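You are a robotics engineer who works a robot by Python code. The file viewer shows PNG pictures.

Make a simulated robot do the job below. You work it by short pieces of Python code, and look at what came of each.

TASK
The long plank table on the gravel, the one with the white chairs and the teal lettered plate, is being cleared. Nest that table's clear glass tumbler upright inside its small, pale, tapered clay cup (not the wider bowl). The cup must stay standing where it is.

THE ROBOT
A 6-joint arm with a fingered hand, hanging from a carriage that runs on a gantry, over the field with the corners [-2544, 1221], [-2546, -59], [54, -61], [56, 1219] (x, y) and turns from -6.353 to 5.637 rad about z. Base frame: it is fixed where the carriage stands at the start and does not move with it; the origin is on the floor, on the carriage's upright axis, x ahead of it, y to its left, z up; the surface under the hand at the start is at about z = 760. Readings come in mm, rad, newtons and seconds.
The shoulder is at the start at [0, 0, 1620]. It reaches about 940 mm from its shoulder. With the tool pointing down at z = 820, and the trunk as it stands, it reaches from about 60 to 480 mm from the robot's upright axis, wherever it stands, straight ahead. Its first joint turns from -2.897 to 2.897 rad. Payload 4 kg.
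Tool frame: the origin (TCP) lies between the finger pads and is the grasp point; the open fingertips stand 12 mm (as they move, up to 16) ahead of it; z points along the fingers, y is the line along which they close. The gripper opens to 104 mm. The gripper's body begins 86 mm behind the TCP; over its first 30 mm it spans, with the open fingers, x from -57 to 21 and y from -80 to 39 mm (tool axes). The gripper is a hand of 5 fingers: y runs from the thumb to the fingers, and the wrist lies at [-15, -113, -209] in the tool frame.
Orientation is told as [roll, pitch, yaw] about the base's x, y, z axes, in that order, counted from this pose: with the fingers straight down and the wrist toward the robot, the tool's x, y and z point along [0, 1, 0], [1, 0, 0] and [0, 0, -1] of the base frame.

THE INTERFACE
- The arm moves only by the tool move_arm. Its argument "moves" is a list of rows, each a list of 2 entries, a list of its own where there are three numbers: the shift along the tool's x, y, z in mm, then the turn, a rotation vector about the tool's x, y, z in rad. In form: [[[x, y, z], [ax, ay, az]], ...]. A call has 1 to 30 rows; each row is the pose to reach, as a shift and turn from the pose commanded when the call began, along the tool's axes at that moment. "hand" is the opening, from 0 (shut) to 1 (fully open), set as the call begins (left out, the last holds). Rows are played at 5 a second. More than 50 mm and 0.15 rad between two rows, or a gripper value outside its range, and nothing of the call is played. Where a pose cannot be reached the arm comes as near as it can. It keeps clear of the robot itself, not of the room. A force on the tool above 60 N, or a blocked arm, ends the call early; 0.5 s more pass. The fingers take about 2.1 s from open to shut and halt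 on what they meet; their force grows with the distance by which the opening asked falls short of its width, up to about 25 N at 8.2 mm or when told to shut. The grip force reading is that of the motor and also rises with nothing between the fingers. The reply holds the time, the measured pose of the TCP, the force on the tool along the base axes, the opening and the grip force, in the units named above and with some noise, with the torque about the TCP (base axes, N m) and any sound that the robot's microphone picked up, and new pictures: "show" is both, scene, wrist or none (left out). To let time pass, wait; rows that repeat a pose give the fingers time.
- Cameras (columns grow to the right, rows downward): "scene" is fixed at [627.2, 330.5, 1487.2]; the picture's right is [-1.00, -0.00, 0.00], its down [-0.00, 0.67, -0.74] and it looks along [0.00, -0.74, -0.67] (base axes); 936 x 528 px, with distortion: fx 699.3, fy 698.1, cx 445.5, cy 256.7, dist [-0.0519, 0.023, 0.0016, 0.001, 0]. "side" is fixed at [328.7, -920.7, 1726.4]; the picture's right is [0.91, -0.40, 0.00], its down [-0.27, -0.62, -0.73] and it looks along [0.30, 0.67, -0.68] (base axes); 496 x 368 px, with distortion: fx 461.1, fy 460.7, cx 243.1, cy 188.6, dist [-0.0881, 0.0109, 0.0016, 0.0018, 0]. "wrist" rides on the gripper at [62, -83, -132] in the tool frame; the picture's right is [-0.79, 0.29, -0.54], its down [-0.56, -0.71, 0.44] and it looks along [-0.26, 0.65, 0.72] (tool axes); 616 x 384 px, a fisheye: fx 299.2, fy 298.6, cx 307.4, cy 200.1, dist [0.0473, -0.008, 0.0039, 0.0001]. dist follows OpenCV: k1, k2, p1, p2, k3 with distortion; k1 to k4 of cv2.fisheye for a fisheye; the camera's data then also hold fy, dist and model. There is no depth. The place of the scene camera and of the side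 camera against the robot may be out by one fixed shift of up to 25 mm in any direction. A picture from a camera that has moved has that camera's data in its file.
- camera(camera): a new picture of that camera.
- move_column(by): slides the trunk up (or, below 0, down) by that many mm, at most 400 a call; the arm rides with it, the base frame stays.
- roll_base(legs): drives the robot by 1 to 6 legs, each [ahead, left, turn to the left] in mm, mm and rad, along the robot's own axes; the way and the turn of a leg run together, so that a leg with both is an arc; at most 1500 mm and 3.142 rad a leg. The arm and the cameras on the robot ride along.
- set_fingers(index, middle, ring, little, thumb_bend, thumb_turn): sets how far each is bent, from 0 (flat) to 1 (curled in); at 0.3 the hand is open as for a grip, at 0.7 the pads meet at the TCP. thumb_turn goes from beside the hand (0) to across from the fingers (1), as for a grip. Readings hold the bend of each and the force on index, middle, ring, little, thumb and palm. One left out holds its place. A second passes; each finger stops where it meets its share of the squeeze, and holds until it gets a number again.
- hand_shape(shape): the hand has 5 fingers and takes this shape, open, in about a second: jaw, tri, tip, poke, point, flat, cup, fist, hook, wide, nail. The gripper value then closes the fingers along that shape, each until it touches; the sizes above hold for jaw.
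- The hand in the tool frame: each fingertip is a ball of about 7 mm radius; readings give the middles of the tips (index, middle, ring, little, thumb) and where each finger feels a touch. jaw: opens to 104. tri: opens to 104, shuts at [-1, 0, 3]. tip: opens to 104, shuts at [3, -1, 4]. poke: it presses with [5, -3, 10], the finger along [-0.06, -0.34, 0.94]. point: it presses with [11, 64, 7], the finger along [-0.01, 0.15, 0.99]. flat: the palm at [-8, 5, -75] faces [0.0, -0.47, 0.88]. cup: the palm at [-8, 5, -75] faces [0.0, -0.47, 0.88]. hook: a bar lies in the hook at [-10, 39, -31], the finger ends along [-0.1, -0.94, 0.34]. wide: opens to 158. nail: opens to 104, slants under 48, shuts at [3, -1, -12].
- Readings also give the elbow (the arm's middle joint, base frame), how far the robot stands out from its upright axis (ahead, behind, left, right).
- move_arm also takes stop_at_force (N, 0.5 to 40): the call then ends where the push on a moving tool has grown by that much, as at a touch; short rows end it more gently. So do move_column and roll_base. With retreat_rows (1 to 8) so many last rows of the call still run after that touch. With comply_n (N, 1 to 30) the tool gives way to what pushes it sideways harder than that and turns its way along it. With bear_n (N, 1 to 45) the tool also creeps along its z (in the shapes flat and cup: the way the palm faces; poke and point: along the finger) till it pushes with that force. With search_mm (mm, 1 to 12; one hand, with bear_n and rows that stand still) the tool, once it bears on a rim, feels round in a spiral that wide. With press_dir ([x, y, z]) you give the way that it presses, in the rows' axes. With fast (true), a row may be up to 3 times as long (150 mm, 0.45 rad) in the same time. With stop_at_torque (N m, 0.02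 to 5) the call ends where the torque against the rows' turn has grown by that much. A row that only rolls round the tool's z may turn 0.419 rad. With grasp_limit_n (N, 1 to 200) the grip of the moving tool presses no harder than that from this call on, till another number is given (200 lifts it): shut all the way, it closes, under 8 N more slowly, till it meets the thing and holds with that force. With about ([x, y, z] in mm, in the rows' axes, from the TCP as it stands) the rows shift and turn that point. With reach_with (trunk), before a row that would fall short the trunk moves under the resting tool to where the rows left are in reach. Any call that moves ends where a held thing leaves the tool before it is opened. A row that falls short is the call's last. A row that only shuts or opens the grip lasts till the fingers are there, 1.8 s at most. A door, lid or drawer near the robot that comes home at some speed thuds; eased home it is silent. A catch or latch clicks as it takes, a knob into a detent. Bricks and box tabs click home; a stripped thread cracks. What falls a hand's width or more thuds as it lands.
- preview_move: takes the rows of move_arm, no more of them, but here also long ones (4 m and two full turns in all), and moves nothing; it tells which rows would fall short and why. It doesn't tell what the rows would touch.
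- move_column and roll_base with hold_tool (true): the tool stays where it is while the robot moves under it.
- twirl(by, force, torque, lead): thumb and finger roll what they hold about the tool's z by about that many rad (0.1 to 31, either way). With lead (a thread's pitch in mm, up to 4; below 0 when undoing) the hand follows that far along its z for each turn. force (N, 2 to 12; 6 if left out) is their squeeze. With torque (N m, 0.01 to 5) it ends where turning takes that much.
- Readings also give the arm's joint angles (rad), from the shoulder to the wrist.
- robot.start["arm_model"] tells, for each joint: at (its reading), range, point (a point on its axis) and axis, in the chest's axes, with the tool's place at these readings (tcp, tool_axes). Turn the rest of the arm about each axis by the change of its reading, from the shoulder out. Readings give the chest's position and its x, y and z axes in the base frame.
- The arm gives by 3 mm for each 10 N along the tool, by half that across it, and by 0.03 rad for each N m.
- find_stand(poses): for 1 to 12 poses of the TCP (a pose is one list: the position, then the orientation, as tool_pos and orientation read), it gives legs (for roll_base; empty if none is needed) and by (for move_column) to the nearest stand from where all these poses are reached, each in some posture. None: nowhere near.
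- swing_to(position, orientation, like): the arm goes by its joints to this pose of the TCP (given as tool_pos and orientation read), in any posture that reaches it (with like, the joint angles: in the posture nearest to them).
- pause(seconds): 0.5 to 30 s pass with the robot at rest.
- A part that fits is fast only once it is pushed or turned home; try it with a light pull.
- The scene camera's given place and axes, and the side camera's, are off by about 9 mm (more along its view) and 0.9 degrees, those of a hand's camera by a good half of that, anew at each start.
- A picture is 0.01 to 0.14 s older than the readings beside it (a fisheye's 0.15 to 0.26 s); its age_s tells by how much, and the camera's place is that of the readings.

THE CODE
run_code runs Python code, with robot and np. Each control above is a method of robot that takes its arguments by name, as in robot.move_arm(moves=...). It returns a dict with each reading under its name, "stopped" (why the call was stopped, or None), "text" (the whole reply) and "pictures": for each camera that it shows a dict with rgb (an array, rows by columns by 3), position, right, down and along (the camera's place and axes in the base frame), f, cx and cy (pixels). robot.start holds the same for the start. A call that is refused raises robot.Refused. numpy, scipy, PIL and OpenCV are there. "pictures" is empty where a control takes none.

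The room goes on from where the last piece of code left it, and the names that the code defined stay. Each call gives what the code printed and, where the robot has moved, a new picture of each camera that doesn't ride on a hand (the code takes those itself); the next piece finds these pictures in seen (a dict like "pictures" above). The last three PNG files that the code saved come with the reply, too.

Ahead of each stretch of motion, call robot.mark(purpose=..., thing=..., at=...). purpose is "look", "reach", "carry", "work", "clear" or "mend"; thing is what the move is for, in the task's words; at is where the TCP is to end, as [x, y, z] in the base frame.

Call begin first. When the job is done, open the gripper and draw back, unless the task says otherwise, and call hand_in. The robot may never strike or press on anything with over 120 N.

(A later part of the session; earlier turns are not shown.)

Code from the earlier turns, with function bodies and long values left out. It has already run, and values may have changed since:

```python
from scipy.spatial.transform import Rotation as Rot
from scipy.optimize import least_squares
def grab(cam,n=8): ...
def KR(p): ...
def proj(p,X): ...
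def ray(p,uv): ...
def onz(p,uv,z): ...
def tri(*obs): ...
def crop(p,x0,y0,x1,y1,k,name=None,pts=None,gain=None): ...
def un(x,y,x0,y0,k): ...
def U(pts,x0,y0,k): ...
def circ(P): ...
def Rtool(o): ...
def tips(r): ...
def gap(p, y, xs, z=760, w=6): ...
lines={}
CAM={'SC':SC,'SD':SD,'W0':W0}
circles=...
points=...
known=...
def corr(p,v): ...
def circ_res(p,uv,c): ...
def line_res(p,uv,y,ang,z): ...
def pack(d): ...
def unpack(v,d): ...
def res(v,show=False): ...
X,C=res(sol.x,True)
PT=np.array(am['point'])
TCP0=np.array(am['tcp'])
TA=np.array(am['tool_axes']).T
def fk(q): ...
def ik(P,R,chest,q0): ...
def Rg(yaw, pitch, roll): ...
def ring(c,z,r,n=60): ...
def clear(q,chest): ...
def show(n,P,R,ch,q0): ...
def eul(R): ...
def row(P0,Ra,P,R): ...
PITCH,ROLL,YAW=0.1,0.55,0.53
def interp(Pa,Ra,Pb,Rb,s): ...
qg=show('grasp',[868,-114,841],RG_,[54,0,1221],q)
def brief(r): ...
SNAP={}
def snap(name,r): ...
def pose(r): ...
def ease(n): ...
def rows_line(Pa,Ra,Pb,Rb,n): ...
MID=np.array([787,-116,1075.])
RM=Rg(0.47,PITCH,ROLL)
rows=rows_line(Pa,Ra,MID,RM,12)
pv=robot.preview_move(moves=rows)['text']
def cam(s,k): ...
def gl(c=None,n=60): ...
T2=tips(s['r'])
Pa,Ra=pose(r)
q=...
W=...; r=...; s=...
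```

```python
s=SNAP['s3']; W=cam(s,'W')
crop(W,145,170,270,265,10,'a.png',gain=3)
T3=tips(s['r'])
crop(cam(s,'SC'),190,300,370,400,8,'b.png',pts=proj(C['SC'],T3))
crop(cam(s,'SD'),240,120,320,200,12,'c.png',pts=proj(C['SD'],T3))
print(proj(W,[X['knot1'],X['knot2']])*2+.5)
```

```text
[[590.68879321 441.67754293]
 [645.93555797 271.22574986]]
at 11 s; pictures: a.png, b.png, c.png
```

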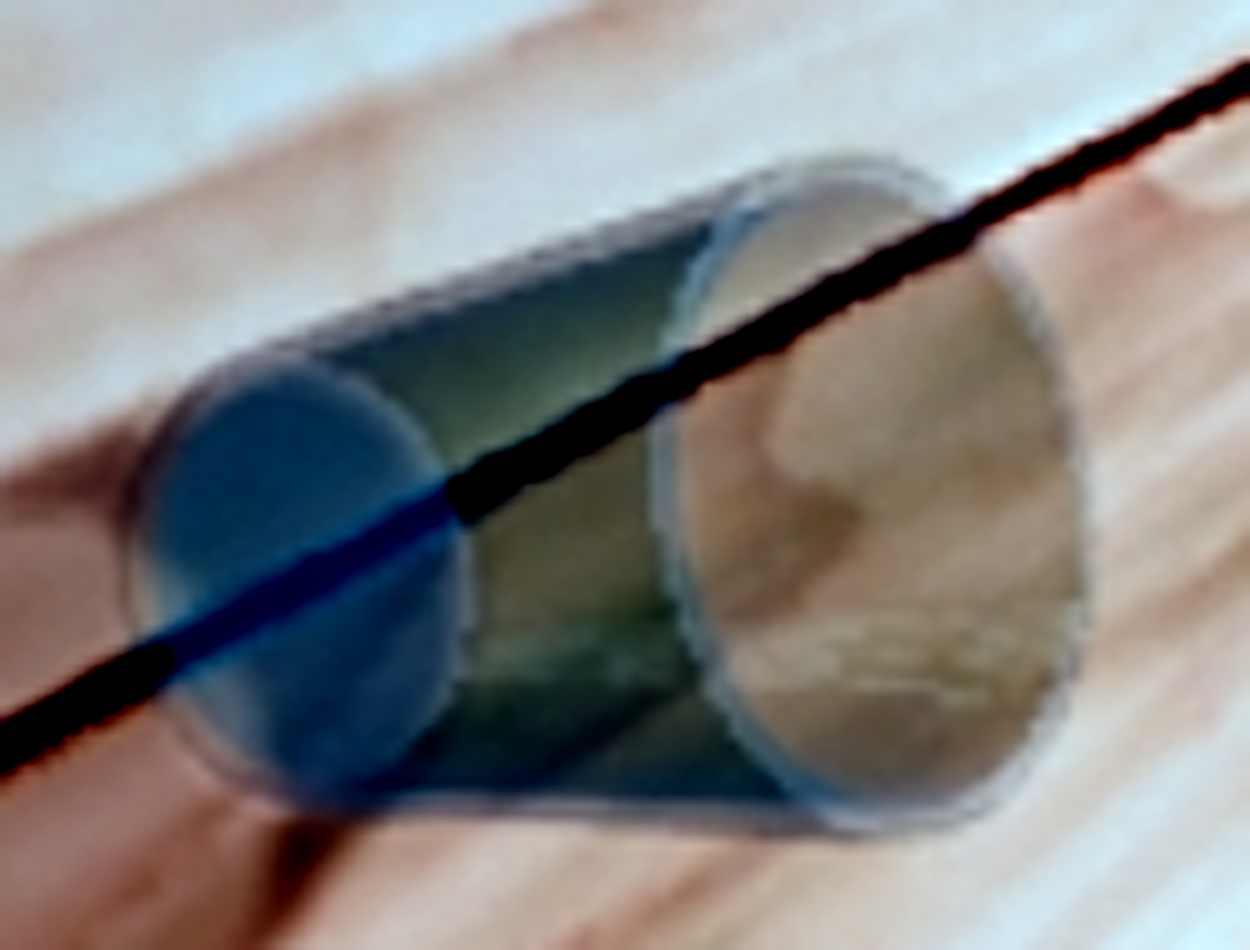

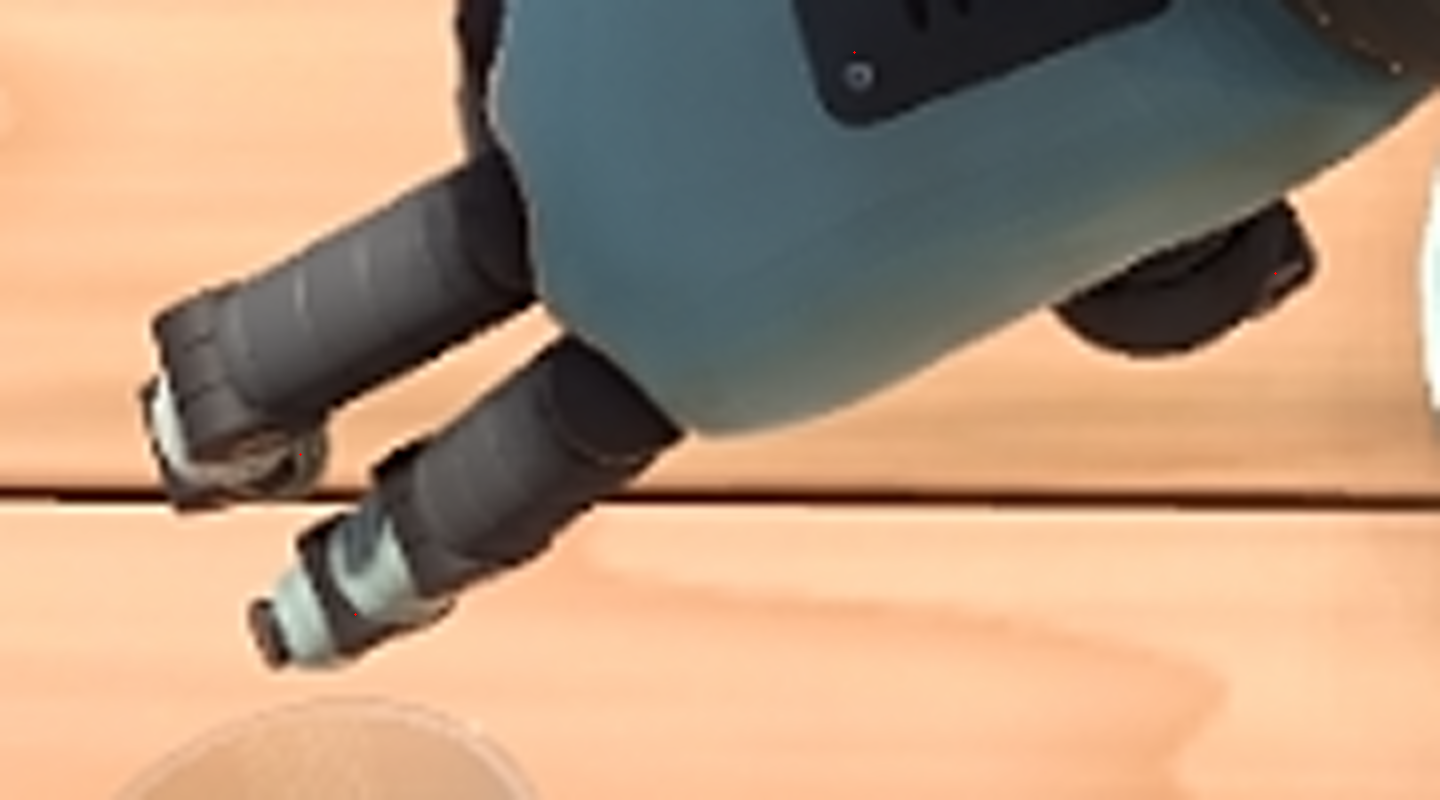

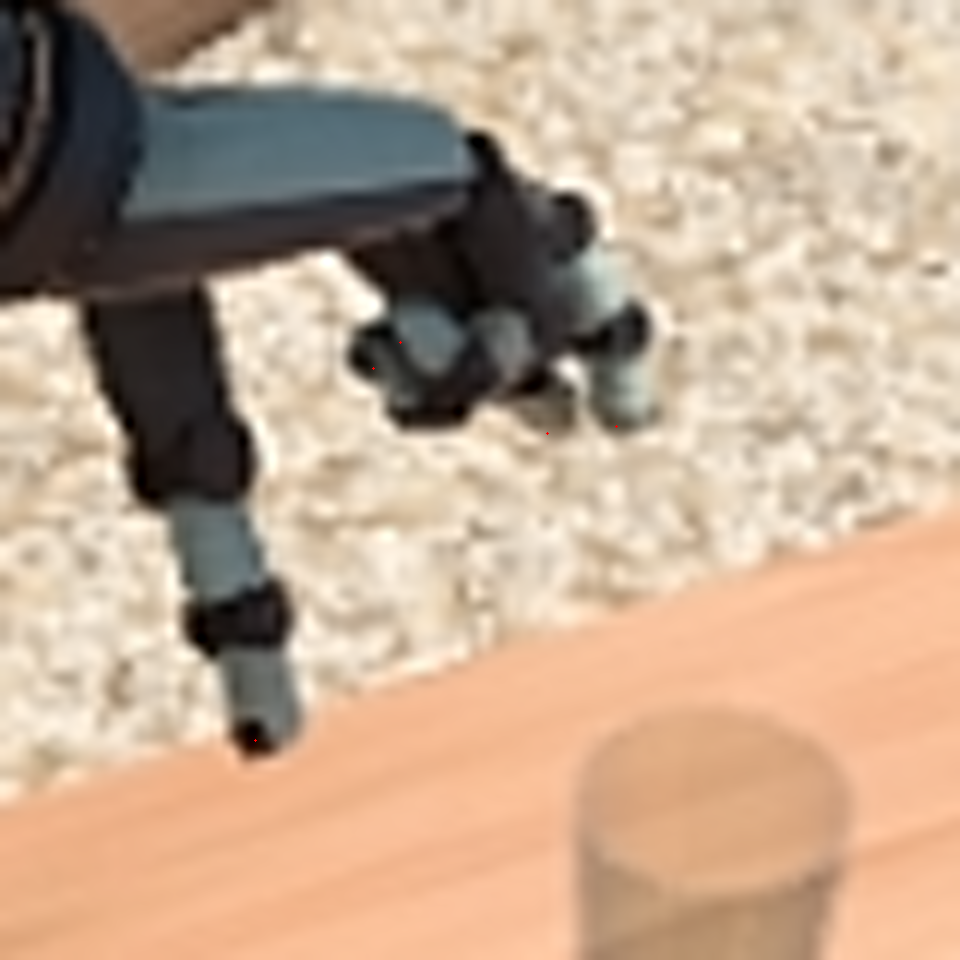

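```python
CAM['W2']=SNAP['s2']['W']; CAM['W3']=SNAP['s3']['W']
def blob(p,uv,w=7):
    g=p['rgb'][:,:,1]; x,y=int(round(uv[0])),int(round(uv[1])); a=g[y-w:y+w+1,x-w:x+w+1]; wt=np.clip((a.min()+np.median(a))/2-a,0,None)
    yy,xx=np.mgrid[-w:w+1,-w:w+1]; return [x+(wt*xx).sum()/wt.sum(),y+(wt*yy).sum()/wt.sum()]
points['knot1']['W2']=blob(CAM['W2'],un(493,454,0,0,2),10); points['knot2']['W2']=blob(CAM['W2'],un(570,289,0,0,2))
points['knot1']['W3']=blob(CAM['W3'],un(585,444,0,0,2),10); points['knot2']['W3']=blob(CAM['W3'],un(642,271,0,0,2))
circles['grim'][1]['W2']=U([(715,182),(600,210),(520,300),(488,420),(497,550),(545,670),(630,755),(740,787),(850,755),(935,660),(968,520),(950,380),(820,212)],95,185,11)
circles['gbase'][1]['W2']=U([(240,360),(180,420),(157,520),(220,690),(290,748)],95,185,11)
circles['grim'][1]['W3']=U([(840,155),(750,180),(675,280),(648,450),(665,600),(720,735),(800,815),(900,836),(1000,805),(1070,710),(1097,570),(1080,410),(1030,285),(925,180)],145,170,10)
circles['gbase'][1]['W3']=U([(230,360),(160,420),(122,530),(130,610),(190,740),(270,808)],145,170,10)
for nm,key in (('W2','s2'),('W3','s3')):
    for i in (0,1):
        p=cam(SNAP[key],'W'); y=X['tab'][2+i]
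        pts=gap(p,y,np.arange(700,1150 if i==0 else 1000,40),w=6); lines[nm,i]=pts; print(nm,i,len(pts))
known=known[:6]
kn2=[('SC',T2[0],un(283,682,160,190,7),'W2'),('SC',T2[1],un(245,515,160,190,7),'W2'),('SC',T2[4],un(1210,382,160,190,7),'W2'),
     ('SD',T2[4],un(338,742,235,80,12),'W2'),('SD',T2[1],un(725,430,235,80,12),'W2'),('SD',T2[0],un(637,445,235,80,12),'W2'),
     ('SC',T3[0],un(318,622,190,300,8),'W3'),('SC',T3[1],un(283,452,190,300,8),'W3'),
     ('SD',T3[4],un(265,718,240,120,12),'W3'),('SD',T3[1],un(623,398,240,120,12),'W3')]
TCPS={'W2':np.array(SNAP['s2']['r']['tool_pos']),'W3':np.array(SNAP['s3']['r']['tool_pos'])}
x0=dict(X); x0['eW2']=np.zeros(6); x0['eW3']=np.zeros(6)
def perturb(p,e,o):
    q=dict(p); R=Rot.from_rotvec(e[3:]).as_matrix(); q['position']=o+R@(p['position']-o)+e[:3]
    for k in ('right','down','along'): q[k]=R@p[k]
    return q
def res(v,show=False):
    x=unpack(v,x0); out={}; C={}
    for k in CAM:
        C[k]=corr(CAM[k],x[k if k[0]=='S' else 'W0'])
        if 'e'+k in x: C[k]=perturb(C[k],x['e'+k],TCPS[k]); out['e'+k]=x['e'+k]/[1.5,1.5,1.5,.003,.003,.003]
    for k in ('SC','SD'): C[k]['position']=C[k]['position']+x['shift']; out['pr'+k]=x[k]/[5,5,8,.01,.01,.01]
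    out['prW']=x['W0']/[4,4,5,.006,.006,.006]; out['sh']=x['shift']/10; out['tz']=[(x['tab'][0]-760)/5]
    for (c,i),uv in lines.items():
        if len(uv): out['l',c,i]=line_res(C[c],uv,x['tab'][2+i],x['tab'][1],x['tab'][0]-1.5)/1.0
    for k,(i,o) in circles.items():
        for c,uv in o.items(): out[k,c]=circ_res(C[c],uv,x[k])/.6
    out['gb']=np.r_[(x['gbase'][:2]-x['grim'][:2])/.5,(x['gbase'][2]-x['tab'][0]-1)/1]
    out['cc']=(x['cin'][:3]-x['cout'][:3])/.5
    for k,o in points.items():
        for c,uv in o.items(): out[k,c]=(proj(C[c],x[k])[0]-uv)/.8
        if 'knot' in k: out[k]=[(x[k][2]-x['tab'][0])/.5]
    for j,(c,P,uv) in enumerate(known): out['k',j,c]=(proj(C[c],P)[0]-uv)/(2 if c=='W0' else .8)
    for j,(c,P,uv,w) in enumerate(kn2):
        e=x['e'+w]; P=P+e[:3]+np.cross(e[3:],P-TCPS[w]); out['k2',j,c]=(proj(C[c],P)[0]-uv)/1.
    if show:
        for k,r_ in out.items():
            if np.abs(r_).max()>1.2: print(k,np.round(r_,1))
        return x,C
    return np.concatenate([np.ravel(r_) for r_ in out.values()])
sol=least_squares(res,pack(x0),x_scale='jac',loss='soft_l1')
X,C=res(sol.x,True)
sd_=unpack(np.sqrt(np.diag(np.linalg.inv(sol.jac.T@sol.jac))),x0)
for k in ('SC','SD','W0','shift','tab','grim','gbase','cin','cout','eW2','eW3'): print(k,X[k].round(3),sd_[k].round(2))
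```

```text
W2 0 11
W2 1 7
W3 0 11
W3 1 6
eW2 [-0.6  0.3  0.4  0.8  1.3 -0.5]
eW3 [ 0.8  0.5  1.9 -0.2 -0.3 -0.5]
prSD [-0.1 -0.3 -0.7  0.1  0.5  1.3]
prW [ 2.3  1.1 -1.3 -0.9 -1.  -0.2]
('l', 'W0', 0) [-0.  -0.1  0.1  0.   0.1  0.1  0.1 -0.1  0.2 -0.  -0.1  0.1 -0.1 -0.2 -0.   0.   0.8  0.5 -1.3]
('l', 'W0', 3) [ 0.5 -0.6 -1.9]
('l', 'W3', 0) [ 0.2 -1.6  0.1  0.3  0.1  0.1  0.2  0.3  0.1  0.2  0.2]
('grim', 'W0') [ 0.2  1.   0.5 -0.2 -0.1 -0.3  0.3  1.4  0.6  0.4]
('grim', 'W3') [ 0.  -1.2 -1.2 -0.1 -0.7 -1.7 -1.4  0.9 -0.1 -0.9 -0.6 -0.6 -0.6  0.2]
('cin', 'W0') [ 0.5  0.1 -0.5 -0.3 -0.1 -0.8 -0.3 -0.2 -1.6 -2.2 -2.4 -0.8]
('plate', 'SC') [-0.6 -0.1  1.1  0.9 -1.  -0.1  0.2 -1.8 -0.6  1.8  2.5  0.   0.  -0.  -0.1 -1.5]
('plate', 'SD') [-0.1  0.5  1.4 -0.2 -0.3  0.6  1.1  0.5  0.1  0.1 -0.1  0.1 -0.4  0.2  1.2 -0.1]
('plate', 'W0') [-0.6  0.4  1.7 -0.7 -0.3  0.2 -1.9 -0.9 -0.3  0.2  2.  -0.9  0.3 -1.3]
('gbase', 'W0') [ 1.4  1.9  0.1 -0. ]
('k', 0, 'SC') [-1.4  0.3]
('k', 5, 'W0') [ 1.4 -0.5]
('k2', 0, 'SC') [ 1.7 -0.2]
('k2', 1, 'SC') [-0.5  1.4]
('k2', 2, 'SC') [2.1 0.4]
('k2', 7, 'SC') [-2.1 -0.1]
SC [-0.829  4.076  7.306  0.003  0.    -0.001] [4.02 5.55 5.74 0.   0.   0.  ]
SD [-0.258 -1.596 -5.695  0.001  0.005  0.013] [4.14 4.68 6.18 0.   0.   0.  ]
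W0 [ 9.231  4.452 -6.731 -0.005 -0.006 -0.001] [0.97 0.82 1.09 0.   0.   0.  ]
shift [ 1.862  1.524 -6.844] [4.01 5.22 5.66]
tab [ 760.971    0.001 -115.968 -261.174 -446.574 -627.459] [1.4  0.   0.93 0.95 1.29 1.95]
grim [ 866.024 -115.023  850.925   33.934] [1.55 1.23 1.22 0.19]
gbase [ 866.243 -114.898  762.126   27.517] [1.61 1.27 1.59 0.46]
cin [ 595.038 -301.321  846.435   33.744] [0.78 0.84 1.07 0.24]
cout [ 594.907 -301.235  846.204   38.422] [0.8  0.89 1.08 0.27]
eW2 [-0.903  0.429  0.539  0.002  0.004 -0.002] [1.3  1.07 0.91 0.   0.   0.  ]
eW3 [ 1.167  0.711  2.778 -0.001 -0.001 -0.002] [1.31 1.06 1.05 0.   0.   0.  ]
at 11 s; pictures: none, as the robot has not moved
```

```python
Pa,Ra=pose(r)
CT=np.array([0,0,7.])
Gc=np.array([865.2,-115.5,849.0-16.3]); PG=Gc-Ra@CT; print('TCP goal',PG.round(1))
def bez(Ps,s):
    Ps=[np.array(p,float) for p in Ps]
    while len(Ps)>1: Ps=[a+(b-a)*s for a,b in zip(Ps[:-1],Ps[1:])]
    return Ps[0]
path=[bez([Pa,[PG[0]-5,PG[1],945],[PG[0]+3,PG[1],915],PG],s) for s in ease(11)]
ft=np.array(r['fingertips'])[[0,1,4]]
for P in path:
    Tt=P+ft@Ra.T; dr=np.maximum(np.hypot(*(Tt[:,:2]-Gc[:2]).T)-34,0); dz=np.maximum(Tt[:,2]-850,0)
    print(P.round(),(np.hypot(dr,dz)-7).round())
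q=show('grasp',PG,Ra,[55,0,1221],qg)
rows=[row(Pa,Ra,P,Ra) for P in path]
pv=robot.preview_move(moves=rows)['text']; print(pv)
if pv.startswith('every row'):
    robot.mark(purpose='reach',thing='clear glass tumbler',at=[float(v) for v in PG.round()])
    r=robot.move_arm(moves=rows); brief(r)
    s=snap('s4',r); W=cam(s,'W'); crop(W,0,0,616,384,2,'w.png',pts=proj(W,gl()))
    crop(W,170,120,400,370,5,'a.png',gain=1.5)
```

```text
TCP goal [ 863.  -112.5  838.6]
[ 793. -116.  952.] [ 92. 103. 126.]
[ 806. -115.  949.] [ 90. 101. 116.]
[ 821. -114.  945.] [ 86.  96. 103.]
[ 836. -114.  938.] [79. 89. 89.]
[ 848. -113.  928.] [69. 80. 74.]
[ 856. -113.  914.] [58. 67. 58.]
[ 861. -113.  898.] [44. 53. 42.]
[ 863. -113.  880.] [30. 38. 27.]
[ 864. -112.  862.] [20. 25. 20.]
[ 863. -112.  848.] [18. 19. 19.]
[ 863. -112.  839.] [18. 18. 20.]
grasp [ 0.14  0.95  0.    0.67 -0.04 -0.72 -0.72] 0.0 ((103, 'unseen', 0), array([ 380.,  -44., 1033.]), 686)
every row is in reach
fingertips at the last pose, as now bent (base frame): [[913.0, -77.0, 837.0], [921.0, -94.0, 847.0], [850.0, -111.0, 899.0], [850.0, -122.0, 913.0], [812.0, -139.0, 832.0]]
stopped None
time_s 14.0
tool_pos [863.9, -108.6, 840.8]
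orientation [-0.55, -0.097, 0.466]
contact_force [-0.4, 0.1, -0.7]
moment [-0.02, 0.0, 0.0]
grip_width 103.7
finger_force 0.0
bend [0.3, 0.3, 0.95, 0.96, 0.3, 0.98]
finger forces [0.1, 0.0, 0.1, 0.1, 0.1, 0.1]
fingertips [[10.7, 58.0, 3.1], [-9.9, 59.3, 3.3], [-26.2, -6.7, -55.3], [-41.9, -9.7, -62.6], [0.9, -60.5, 1.9]]
joint angles [0.131, 0.958, 0.0, 0.663, -0.04, -0.719, -0.721]
elbow [381.6, -42.5, 1037.3]
chest position [55.3, -0.1, 1220.8]
robot x, y, heading [51.5, -4.1, -0.005]
["joints allow a turn about the tool's z of: [0.873, -0.175]"]
at 14 s; pictures: scene, side, w.png, a.png
```

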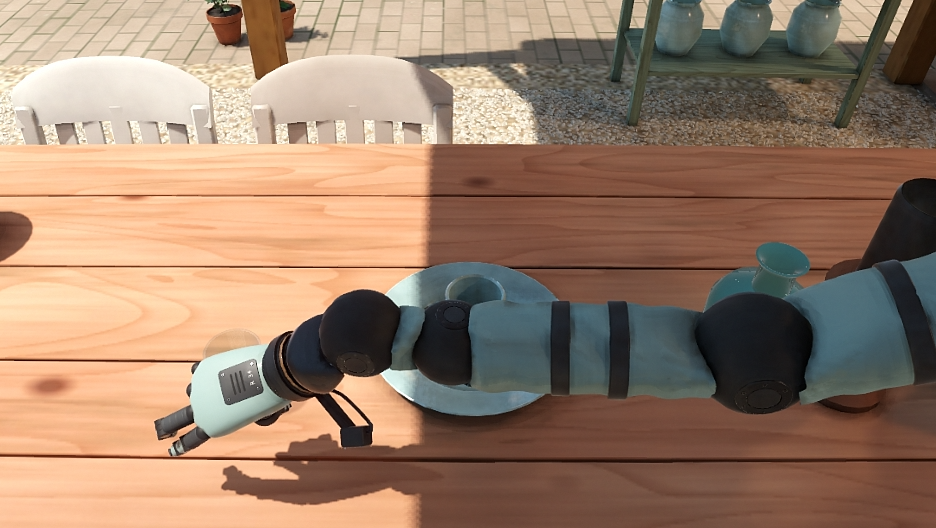

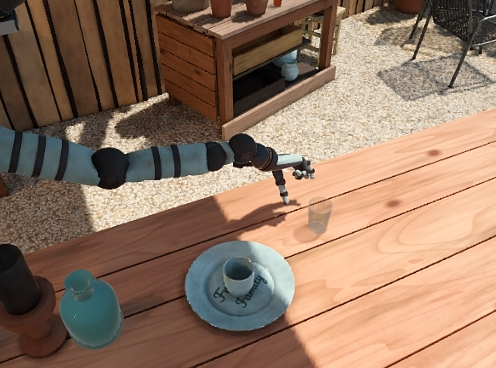

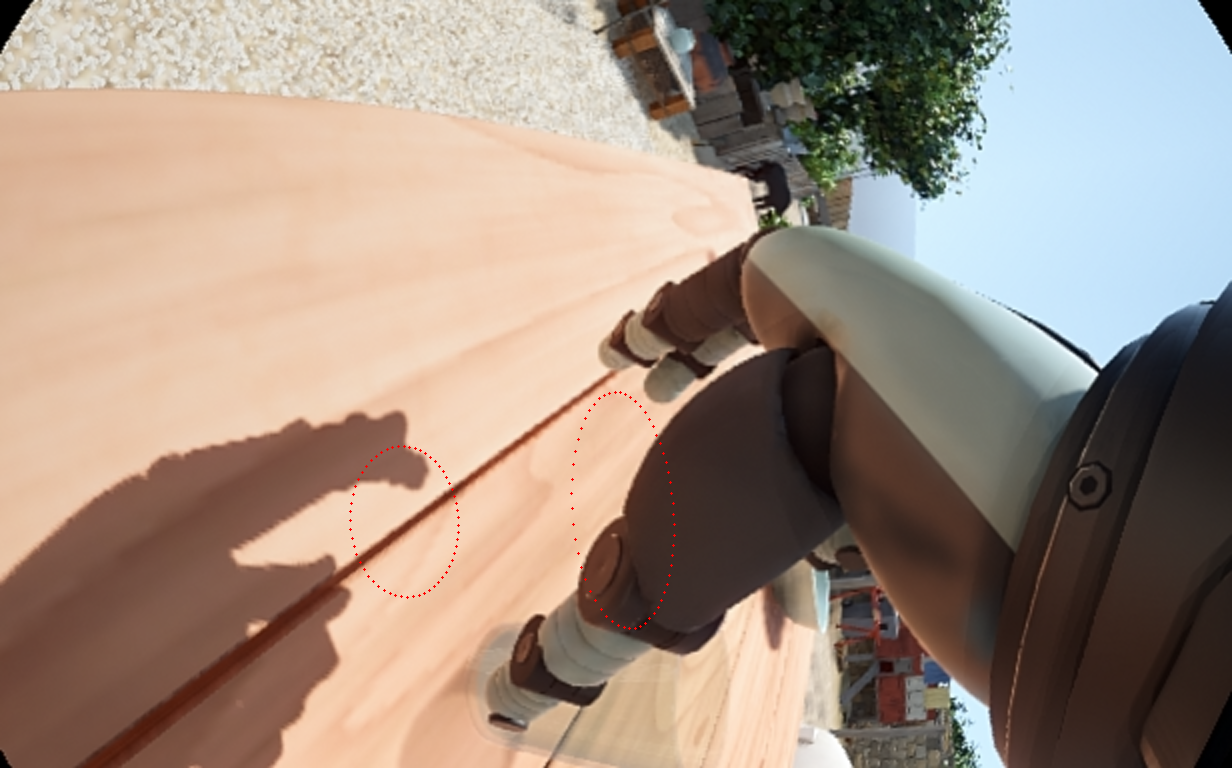

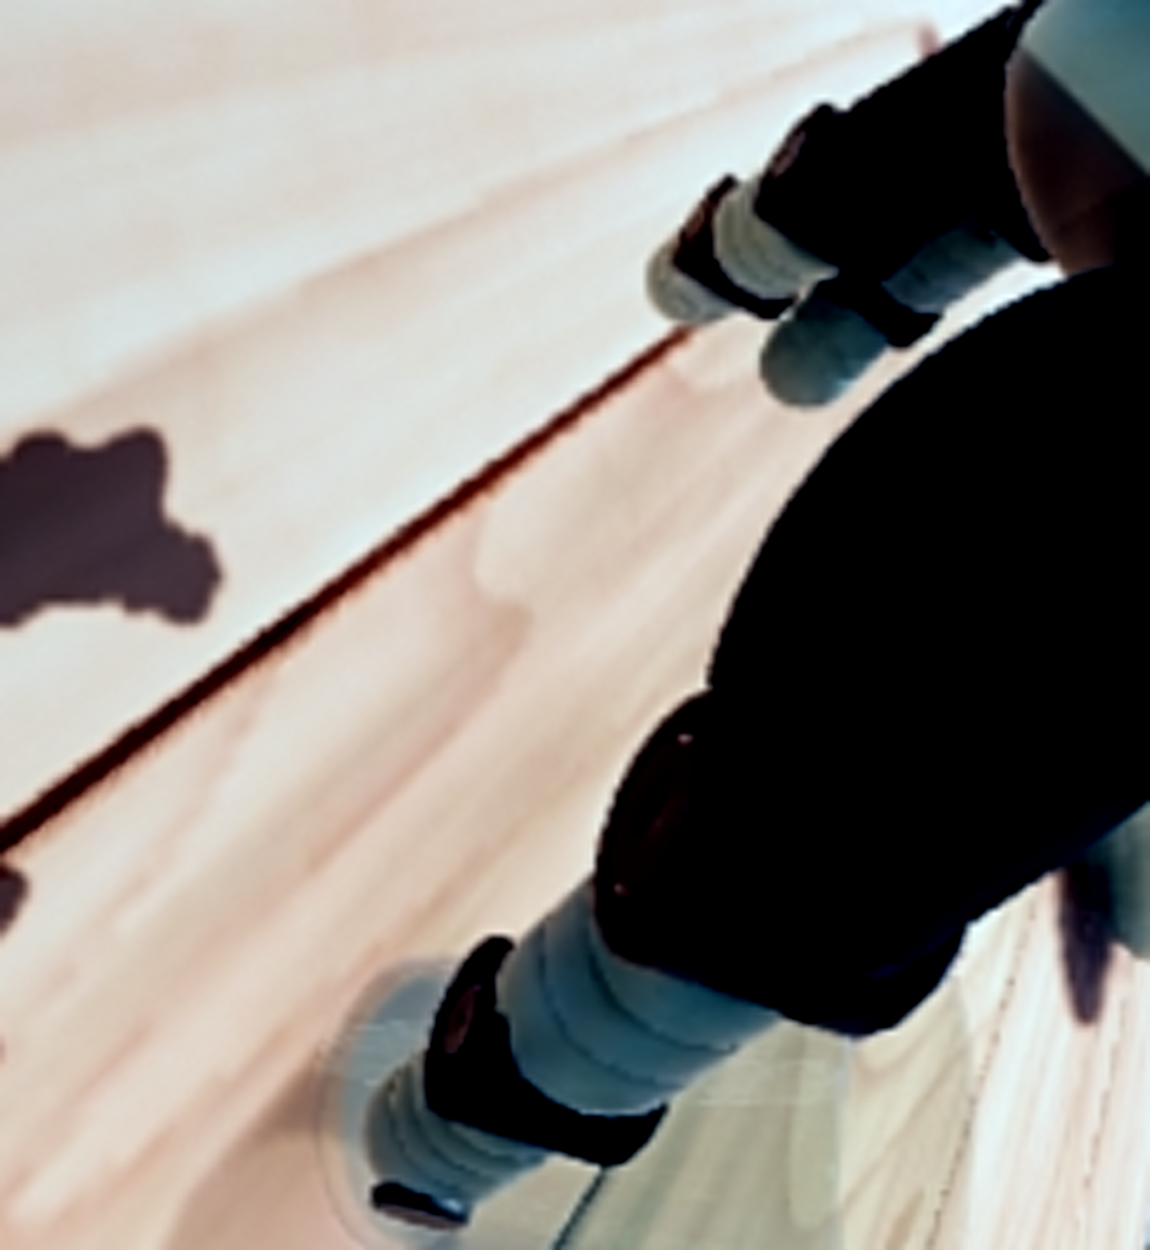

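```python
print(r['text'])
s=snap('s4b',r)
crop(cam(s,'SD'),270,150,360,255,10,'a.png',gain=1.6)
crop(cam(s,'SC'),180,310,290,400,10,'b.png',gain=1.6)
crop(cam(s,'W'),200,280,400,384,7,'c.png',gain=2)
print(np.abs(SNAP['s4b']['SD']['rgb']-SNAP['s4']['SD']['rgb'])[190:240,300:340].max())
```

```text
time_s: 14.0
tool_pos: [863.9, -108.6, 840.8]
orientation: [-0.55, -0.097, 0.466]
contact_force: [-0.4, 0.1, -0.7]
moment: [-0.02, 0.0, 0.0]
grip_width: 103.7
finger_force: 0.0
shape: tri
bend: [0.3, 0.3, 0.95, 0.96, 0.3, 0.98]
finger forces: [0.1, 0.0, 0.1, 0.1, 0.1, 0.1]
fingertips: [[10.7, 58.0, 3.1], [-9.9, 59.3, 3.3], [-26.2, -6.7, -55.3], [-41.9, -9.7, -62.6], [0.9, -60.5, 1.9]]
joint angles: [0.131, 0.958, 0.0, 0.663, -0.04, -0.719, -0.721]
elbow: [381.6, -42.5, 1037.3]
joints allow a turn about the tool's z of: [0.873, -0.175]
trunk travel left (down, up): [-171.0, 427.0]
robot x, y, heading: [51.5, -4.1, -0.005]
stands out: [880.0, 94.0, 94.0, 150.0]
chest position: [55.3, -0.1, 1220.8]
chest axes: [[1.0, 0.0, 0.0001], [0.0, 1.0, 0.0], [-0.0001, 0.0, 1.0]]
2.0
at 14 s; pictures: a.png, b.png, c.png
```

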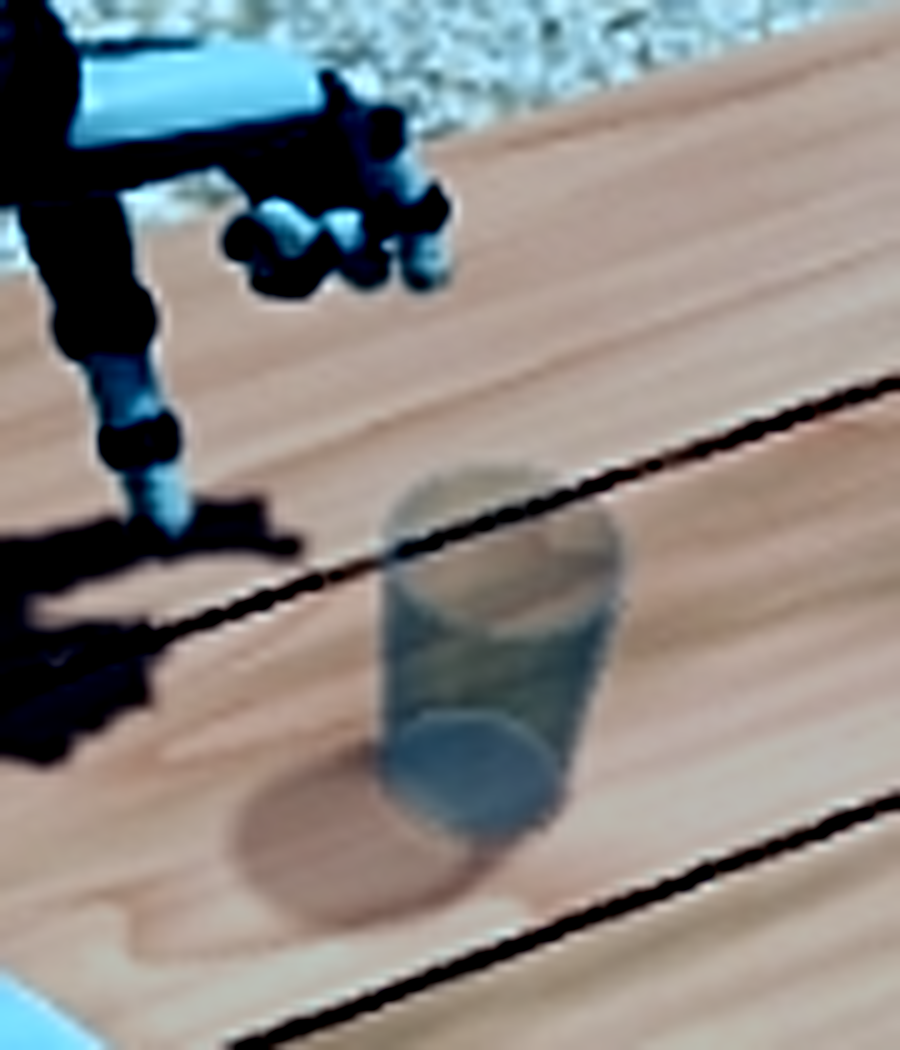

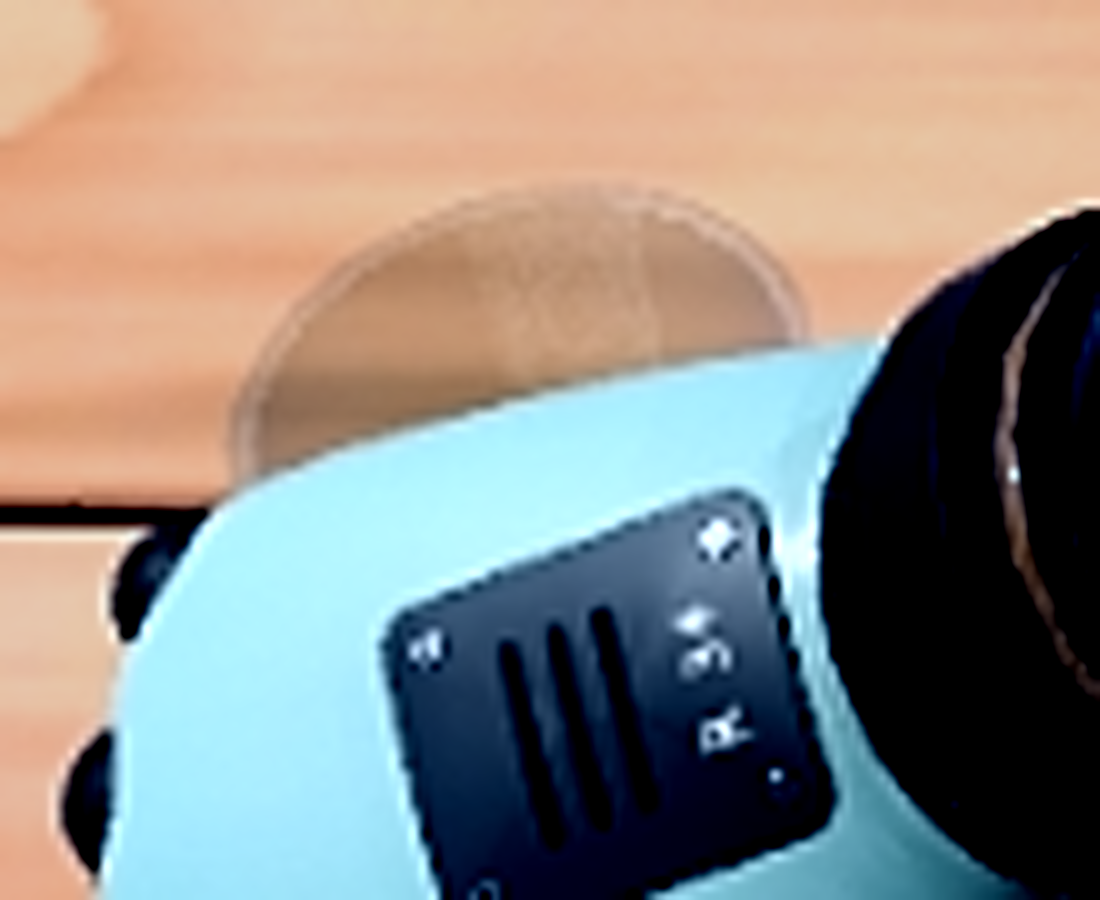

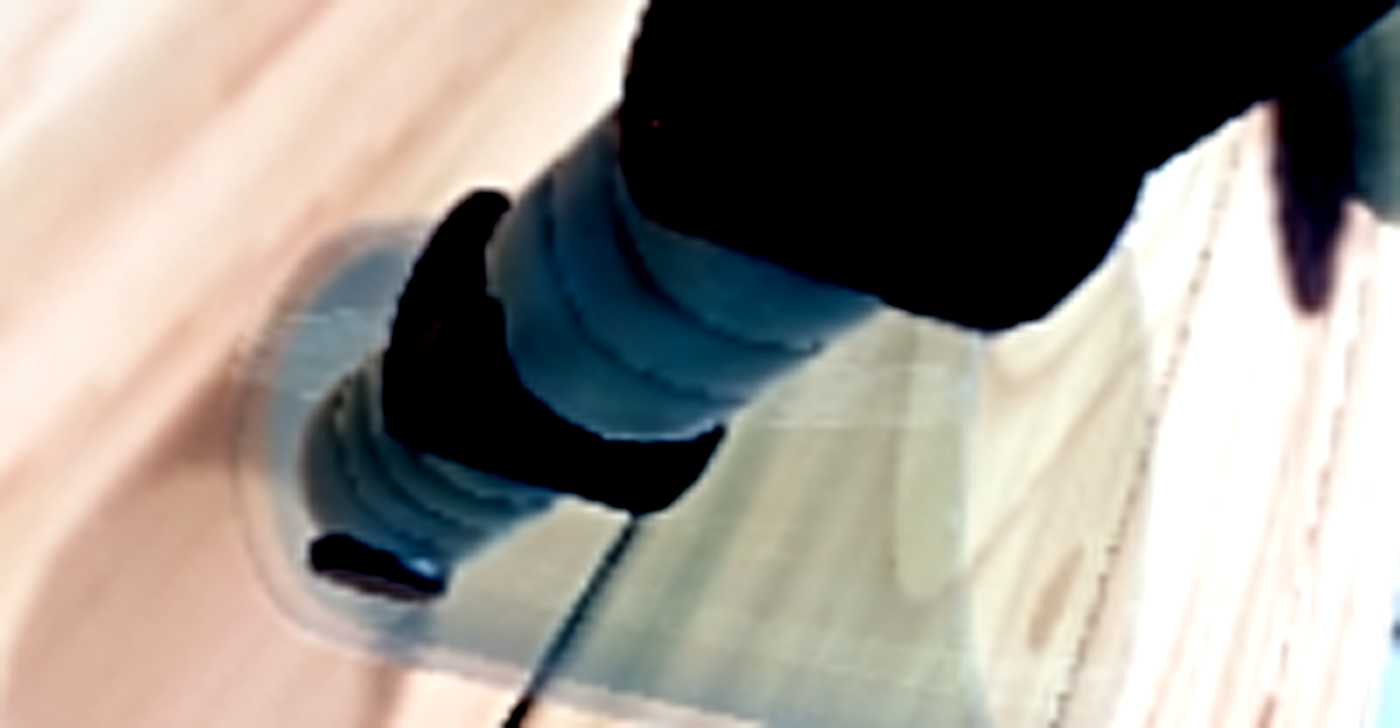

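```python
s=SNAP['s4b']; W4=cam(s,'W')
obs_r={'SD':U([(490,462),(420,480),(385,535),(415,592),(470,627),(530,637),(595,615),(628,565),(605,508),(555,475)],270,150,10),
       'SC':U([(590,180),(470,197),(350,250),(265,335),(228,440),(690,197),(770,255),(808,330)],180,310,10)}
obs_w_r=U([(975,360),(960,480),(965,620),(985,715),(1130,260),(1152,400),(1145,550),(1120,690)],200,280,7)
obs_w_b=U([(390,222),(310,250),(255,335),(235,440),(255,560),(310,630)],200,280,7)
def f(v,use):
    o=[]
    if 'F' in use:
        for c,uv in obs_r.items(): o+=list(circ_res(C[c],uv,np.r_[v[:3],33.9]))
    if 'W' in use:
        o+=list(circ_res(W4,obs_w_r,np.r_[v[:3],33.5])); o+=list(circ_res(W4,obs_w_b,np.r_[v[:2],v[2]-88.8,27.5]))
    return np.array(o)
for use in ('F','W','FW'):
    so=least_squares(f,[880,-215,851],args=(use,)); print(use,so.x.round(1),so.fun.round(1))
G2=so.x
for pitch,roll,ch in ((.1,.55,[55,0,1221]),(.1,.55,[55,0,1150]),(.1,.55,[55,-58,1221]),(.15,.6,[55,0,1221]),(.2,.6,[55,0,1221]),(.1,.7,[55,0,1221]),(.12,.65,[55,0,1170]),(.1,.8,[55,0,1221]),(.15,.7,[55,0,1221])):
    R=Rg(0,pitch,roll); w=R@(TA.T@(PT[5]-TCP0)); yaw=np.arctan2(G2[1]-ch[1],G2[0]-55)-np.arctan2(-w[1],-w[0]); R=Rg(yaw,pitch,roll)
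    show(f'{pitch} {roll} {ch} yaw {yaw:.2f}',np.r_[G2[:2],833]-R@CT,R,ch,qg)
```

```text
F [ 881.5 -203.   851.7] [ 0.2  0.1  0.2  0.5  0.1 -0.1  0.4  0.7  0.7  0.5 -0.2 -0.1 -0.3  0.   0.4 -0.2  0.4  0.4]
W [ 881.7 -203.8  851.2] [ 0.4  0.3  0.6  1.   0.4  0.4  0.8  0.3  1.1 -0.1 -0.6 -0.5 -0.1  0.4]
FW [ 881.6 -203.5  851.3] [ 0.1 -0.1  0.1  0.6  0.3  0.1  0.6  0.8  0.6  0.3 -0.1 -0.  -0.3  0.   0.3 -0.1  0.6  0.5  0.4  0.2  0.6  0.9  0.5  0.5  0.9  0.3  1.3  0.1 -0.5 -0.4 -0.1
  0.3]
0.1 0.55 [55, 0, 1221] yaw 0.39 [ 0.24  1.17  0.    0.21 -0.07 -0.45 -0.74] 10.9 ((103, 'unseen', 0), array([ 405.,  -87., 1109.]), 704)
0.1 0.55 [55, 0, 1150] yaw 0.39 [ 0.25  1.17  0.    0.45 -0.08 -0.71 -0.72] 0.0 ((71, 'unseen', 0), array([ 404.,  -88., 1037.]), 699)
0.1 0.55 [55, -58, 1221] yaw 0.46 [ 0.18  1.17  0.    0.21 -0.07 -0.48 -0.74] 0.9 ((60, 'unseen', 0), array([ 410., -122., 1109.]), 704)
0.15 0.6 [55, 0, 1221] yaw 0.41 [ 0.25  1.15  0.    0.21 -0.07 -0.38 -0.76] 4.1 ((103, 'unseen', 0), array([ 403.,  -87., 1103.]), 704)
0.2 0.6 [55, 0, 1221] yaw 0.38 [ 0.24  1.14  0.    0.21 -0.06 -0.34 -0.72] 0.6 ((103, 'unseen', 0), array([ 402.,  -86., 1099.]), 704)
0.1 0.7 [55, 0, 1221] yaw 0.52 [ 0.25  1.15  0.    0.21 -0.09 -0.37 -0.9 ] 1.7 ((103, 'unseen', 0), array([ 402.,  -88., 1100.]), 704)
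0.12 0.65 [55, 0, 1170] yaw 0.47 [ 0.25  1.06  0.    0.56 -0.1  -0.65 -0.8 ] 0.0 ((78, 'unseen', 0), array([ 391.,  -85., 1020.]), 693)
0.1 0.8 [55, 0, 1221] yaw 0.59 [ 0.25  1.02  0.    0.43 -0.11 -0.4  -0.98] 0.0 ((103, 'unseen', 0), array([ 385.,  -84., 1057.]), 699)
0.15 0.7 [55, 0, 1221] yaw 0.49 [ 0.25  1.08  0.    0.34 -0.09 -0.39 -0.85] 0.0 ((103, 'unseen', 0), array([ 393.,  -85., 1075.]), 702)
at 14 s; pictures: none, as the robot has not moved
```

```python
Pa,Ra=pose(r)
PITCH,ROLL=0.11,0.62
RG_=Rg(0.44,PITCH,ROLL); DROP=85
Gc=np.array([881.6,-203.5,851.0-16.8]); PG=Gc-RG_@CT; PB=PG+[0,0,DROP]; print(PG.round(1))
print('tip heights below rim',(851-(PG+np.array([[9.5,39,7.5],[-10,40,7.5],[0,-41,6.5]])@RG_.T)[:,2]).round(1))
qg=show('grasp',PG,RG_,[55,0,1221-DROP],qg)
ft=np.vstack([np.array(r['fingertips'])[[0,1,4]],[[-28,15,-22]]]); rows=[]
for s_ in ease(9):
    P=bez([Pa,Pa+[-2,0,55],[870,-150,PB[2]+2],PB],s_); R=interp(Pa,Ra,PB,RG_,s_)[1]
    Tt=P+ft@R.T; dr=np.maximum(np.hypot(*(Tt[:,:2]-Gc[:2]).T)-34,0); dz=np.maximum(Tt[:,2]-851,0)
    print(P.round(),(np.hypot(dr,dz)-7).round()); rows.append(row(Pa,Ra,P,R))
pv=robot.preview_move(moves=rows)['text']; print(pv)
if pv.startswith('every row'):
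    robot.mark(purpose='reach',thing='clear glass tumbler',at=[float(v) for v in PG.round()])
    r=robot.move_arm(moves=rows); brief(r)
    def gl(g,n=60): return np.vstack([ring(g[:2],g[2],33.7,n),ring(g[:2],g[2]-88.8,27.5,n)])
    s=snap('s5',r); W=cam(s,'W'); crop(W,0,0,616,384,2,'w.png',pts=proj(W,gl(G2)))
    crop(W,110,180,290,330,7,'a.png',gain=1.8)
```

```text
[ 879.3 -200.1  839.9]
tip heights below rim [18.4  7.  20.9]
grasp [ 0.25  1.09  0.    0.63 -0.09 -0.76 -0.77] 0.0 ((68, 'unseen', 0), array([395., -85., 996.]), 689)
[ 864. -109.  850.] [90. 78. 57. 57.]
[ 864. -111.  864.] [88. 78. 56. 64.]
[ 864. -117.  881.] [86. 79. 55. 73.]
[ 866. -128.  897.] [83. 79. 56. 82.]
[ 869. -144.  910.] [79. 80. 58. 90.]
[ 872. -161.  919.] [76. 81. 60. 97.]
[ 875. -178.  924.] [ 73.  81.  62. 101.]
[ 878. -192.  925.] [ 70.  80.  63. 102.]
[ 879. -200.  925.] [ 69.  80.  63. 102.]
every row is in reach
fingertips at the last pose, as now bent (base frame): [[930.0, -171.0, 921.0], [937.0, -187.0, 932.0], [863.0, -199.0, 982.0], [863.0, -209.0, 997.0], [827.0, -229.0, 915.0]]
stopped None
time_s 16.3
tool_pos [879.3, -202.6, 924.5]
orientation [-0.614, -0.113, 0.442]
contact_force [-0.1, -0.3, -0.9]
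moment [0.02, 0.03, -0.01]
grip_width 103.7
finger_force 0.1
bend [0.3, 0.3, 0.95, 0.96, 0.3, 0.98]
finger forces [0.0, 0.0, 0.1, 0.1, 0.0, 0.0]
fingertips [[10.7, 58.0, 3.1], [-9.9, 59.3, 3.3], [-26.2, -6.7, -55.3], [-41.9, -9.7, -62.6], [0.9, -60.5, 1.9]]
joint angles [0.253, 1.108, 0.0, 0.588, -0.108, -0.745, -0.763]
elbow [395.3, -89.0, 1086.6]
chest position [55.1, 0.0, 1220.8]
robot x, y, heading [51.5, -4.1, -0.005]
["joints allow a turn about the tool's z of: [0.873, -0.175]"]
at 16 s; pictures: scene, side, w.png, a.png
```

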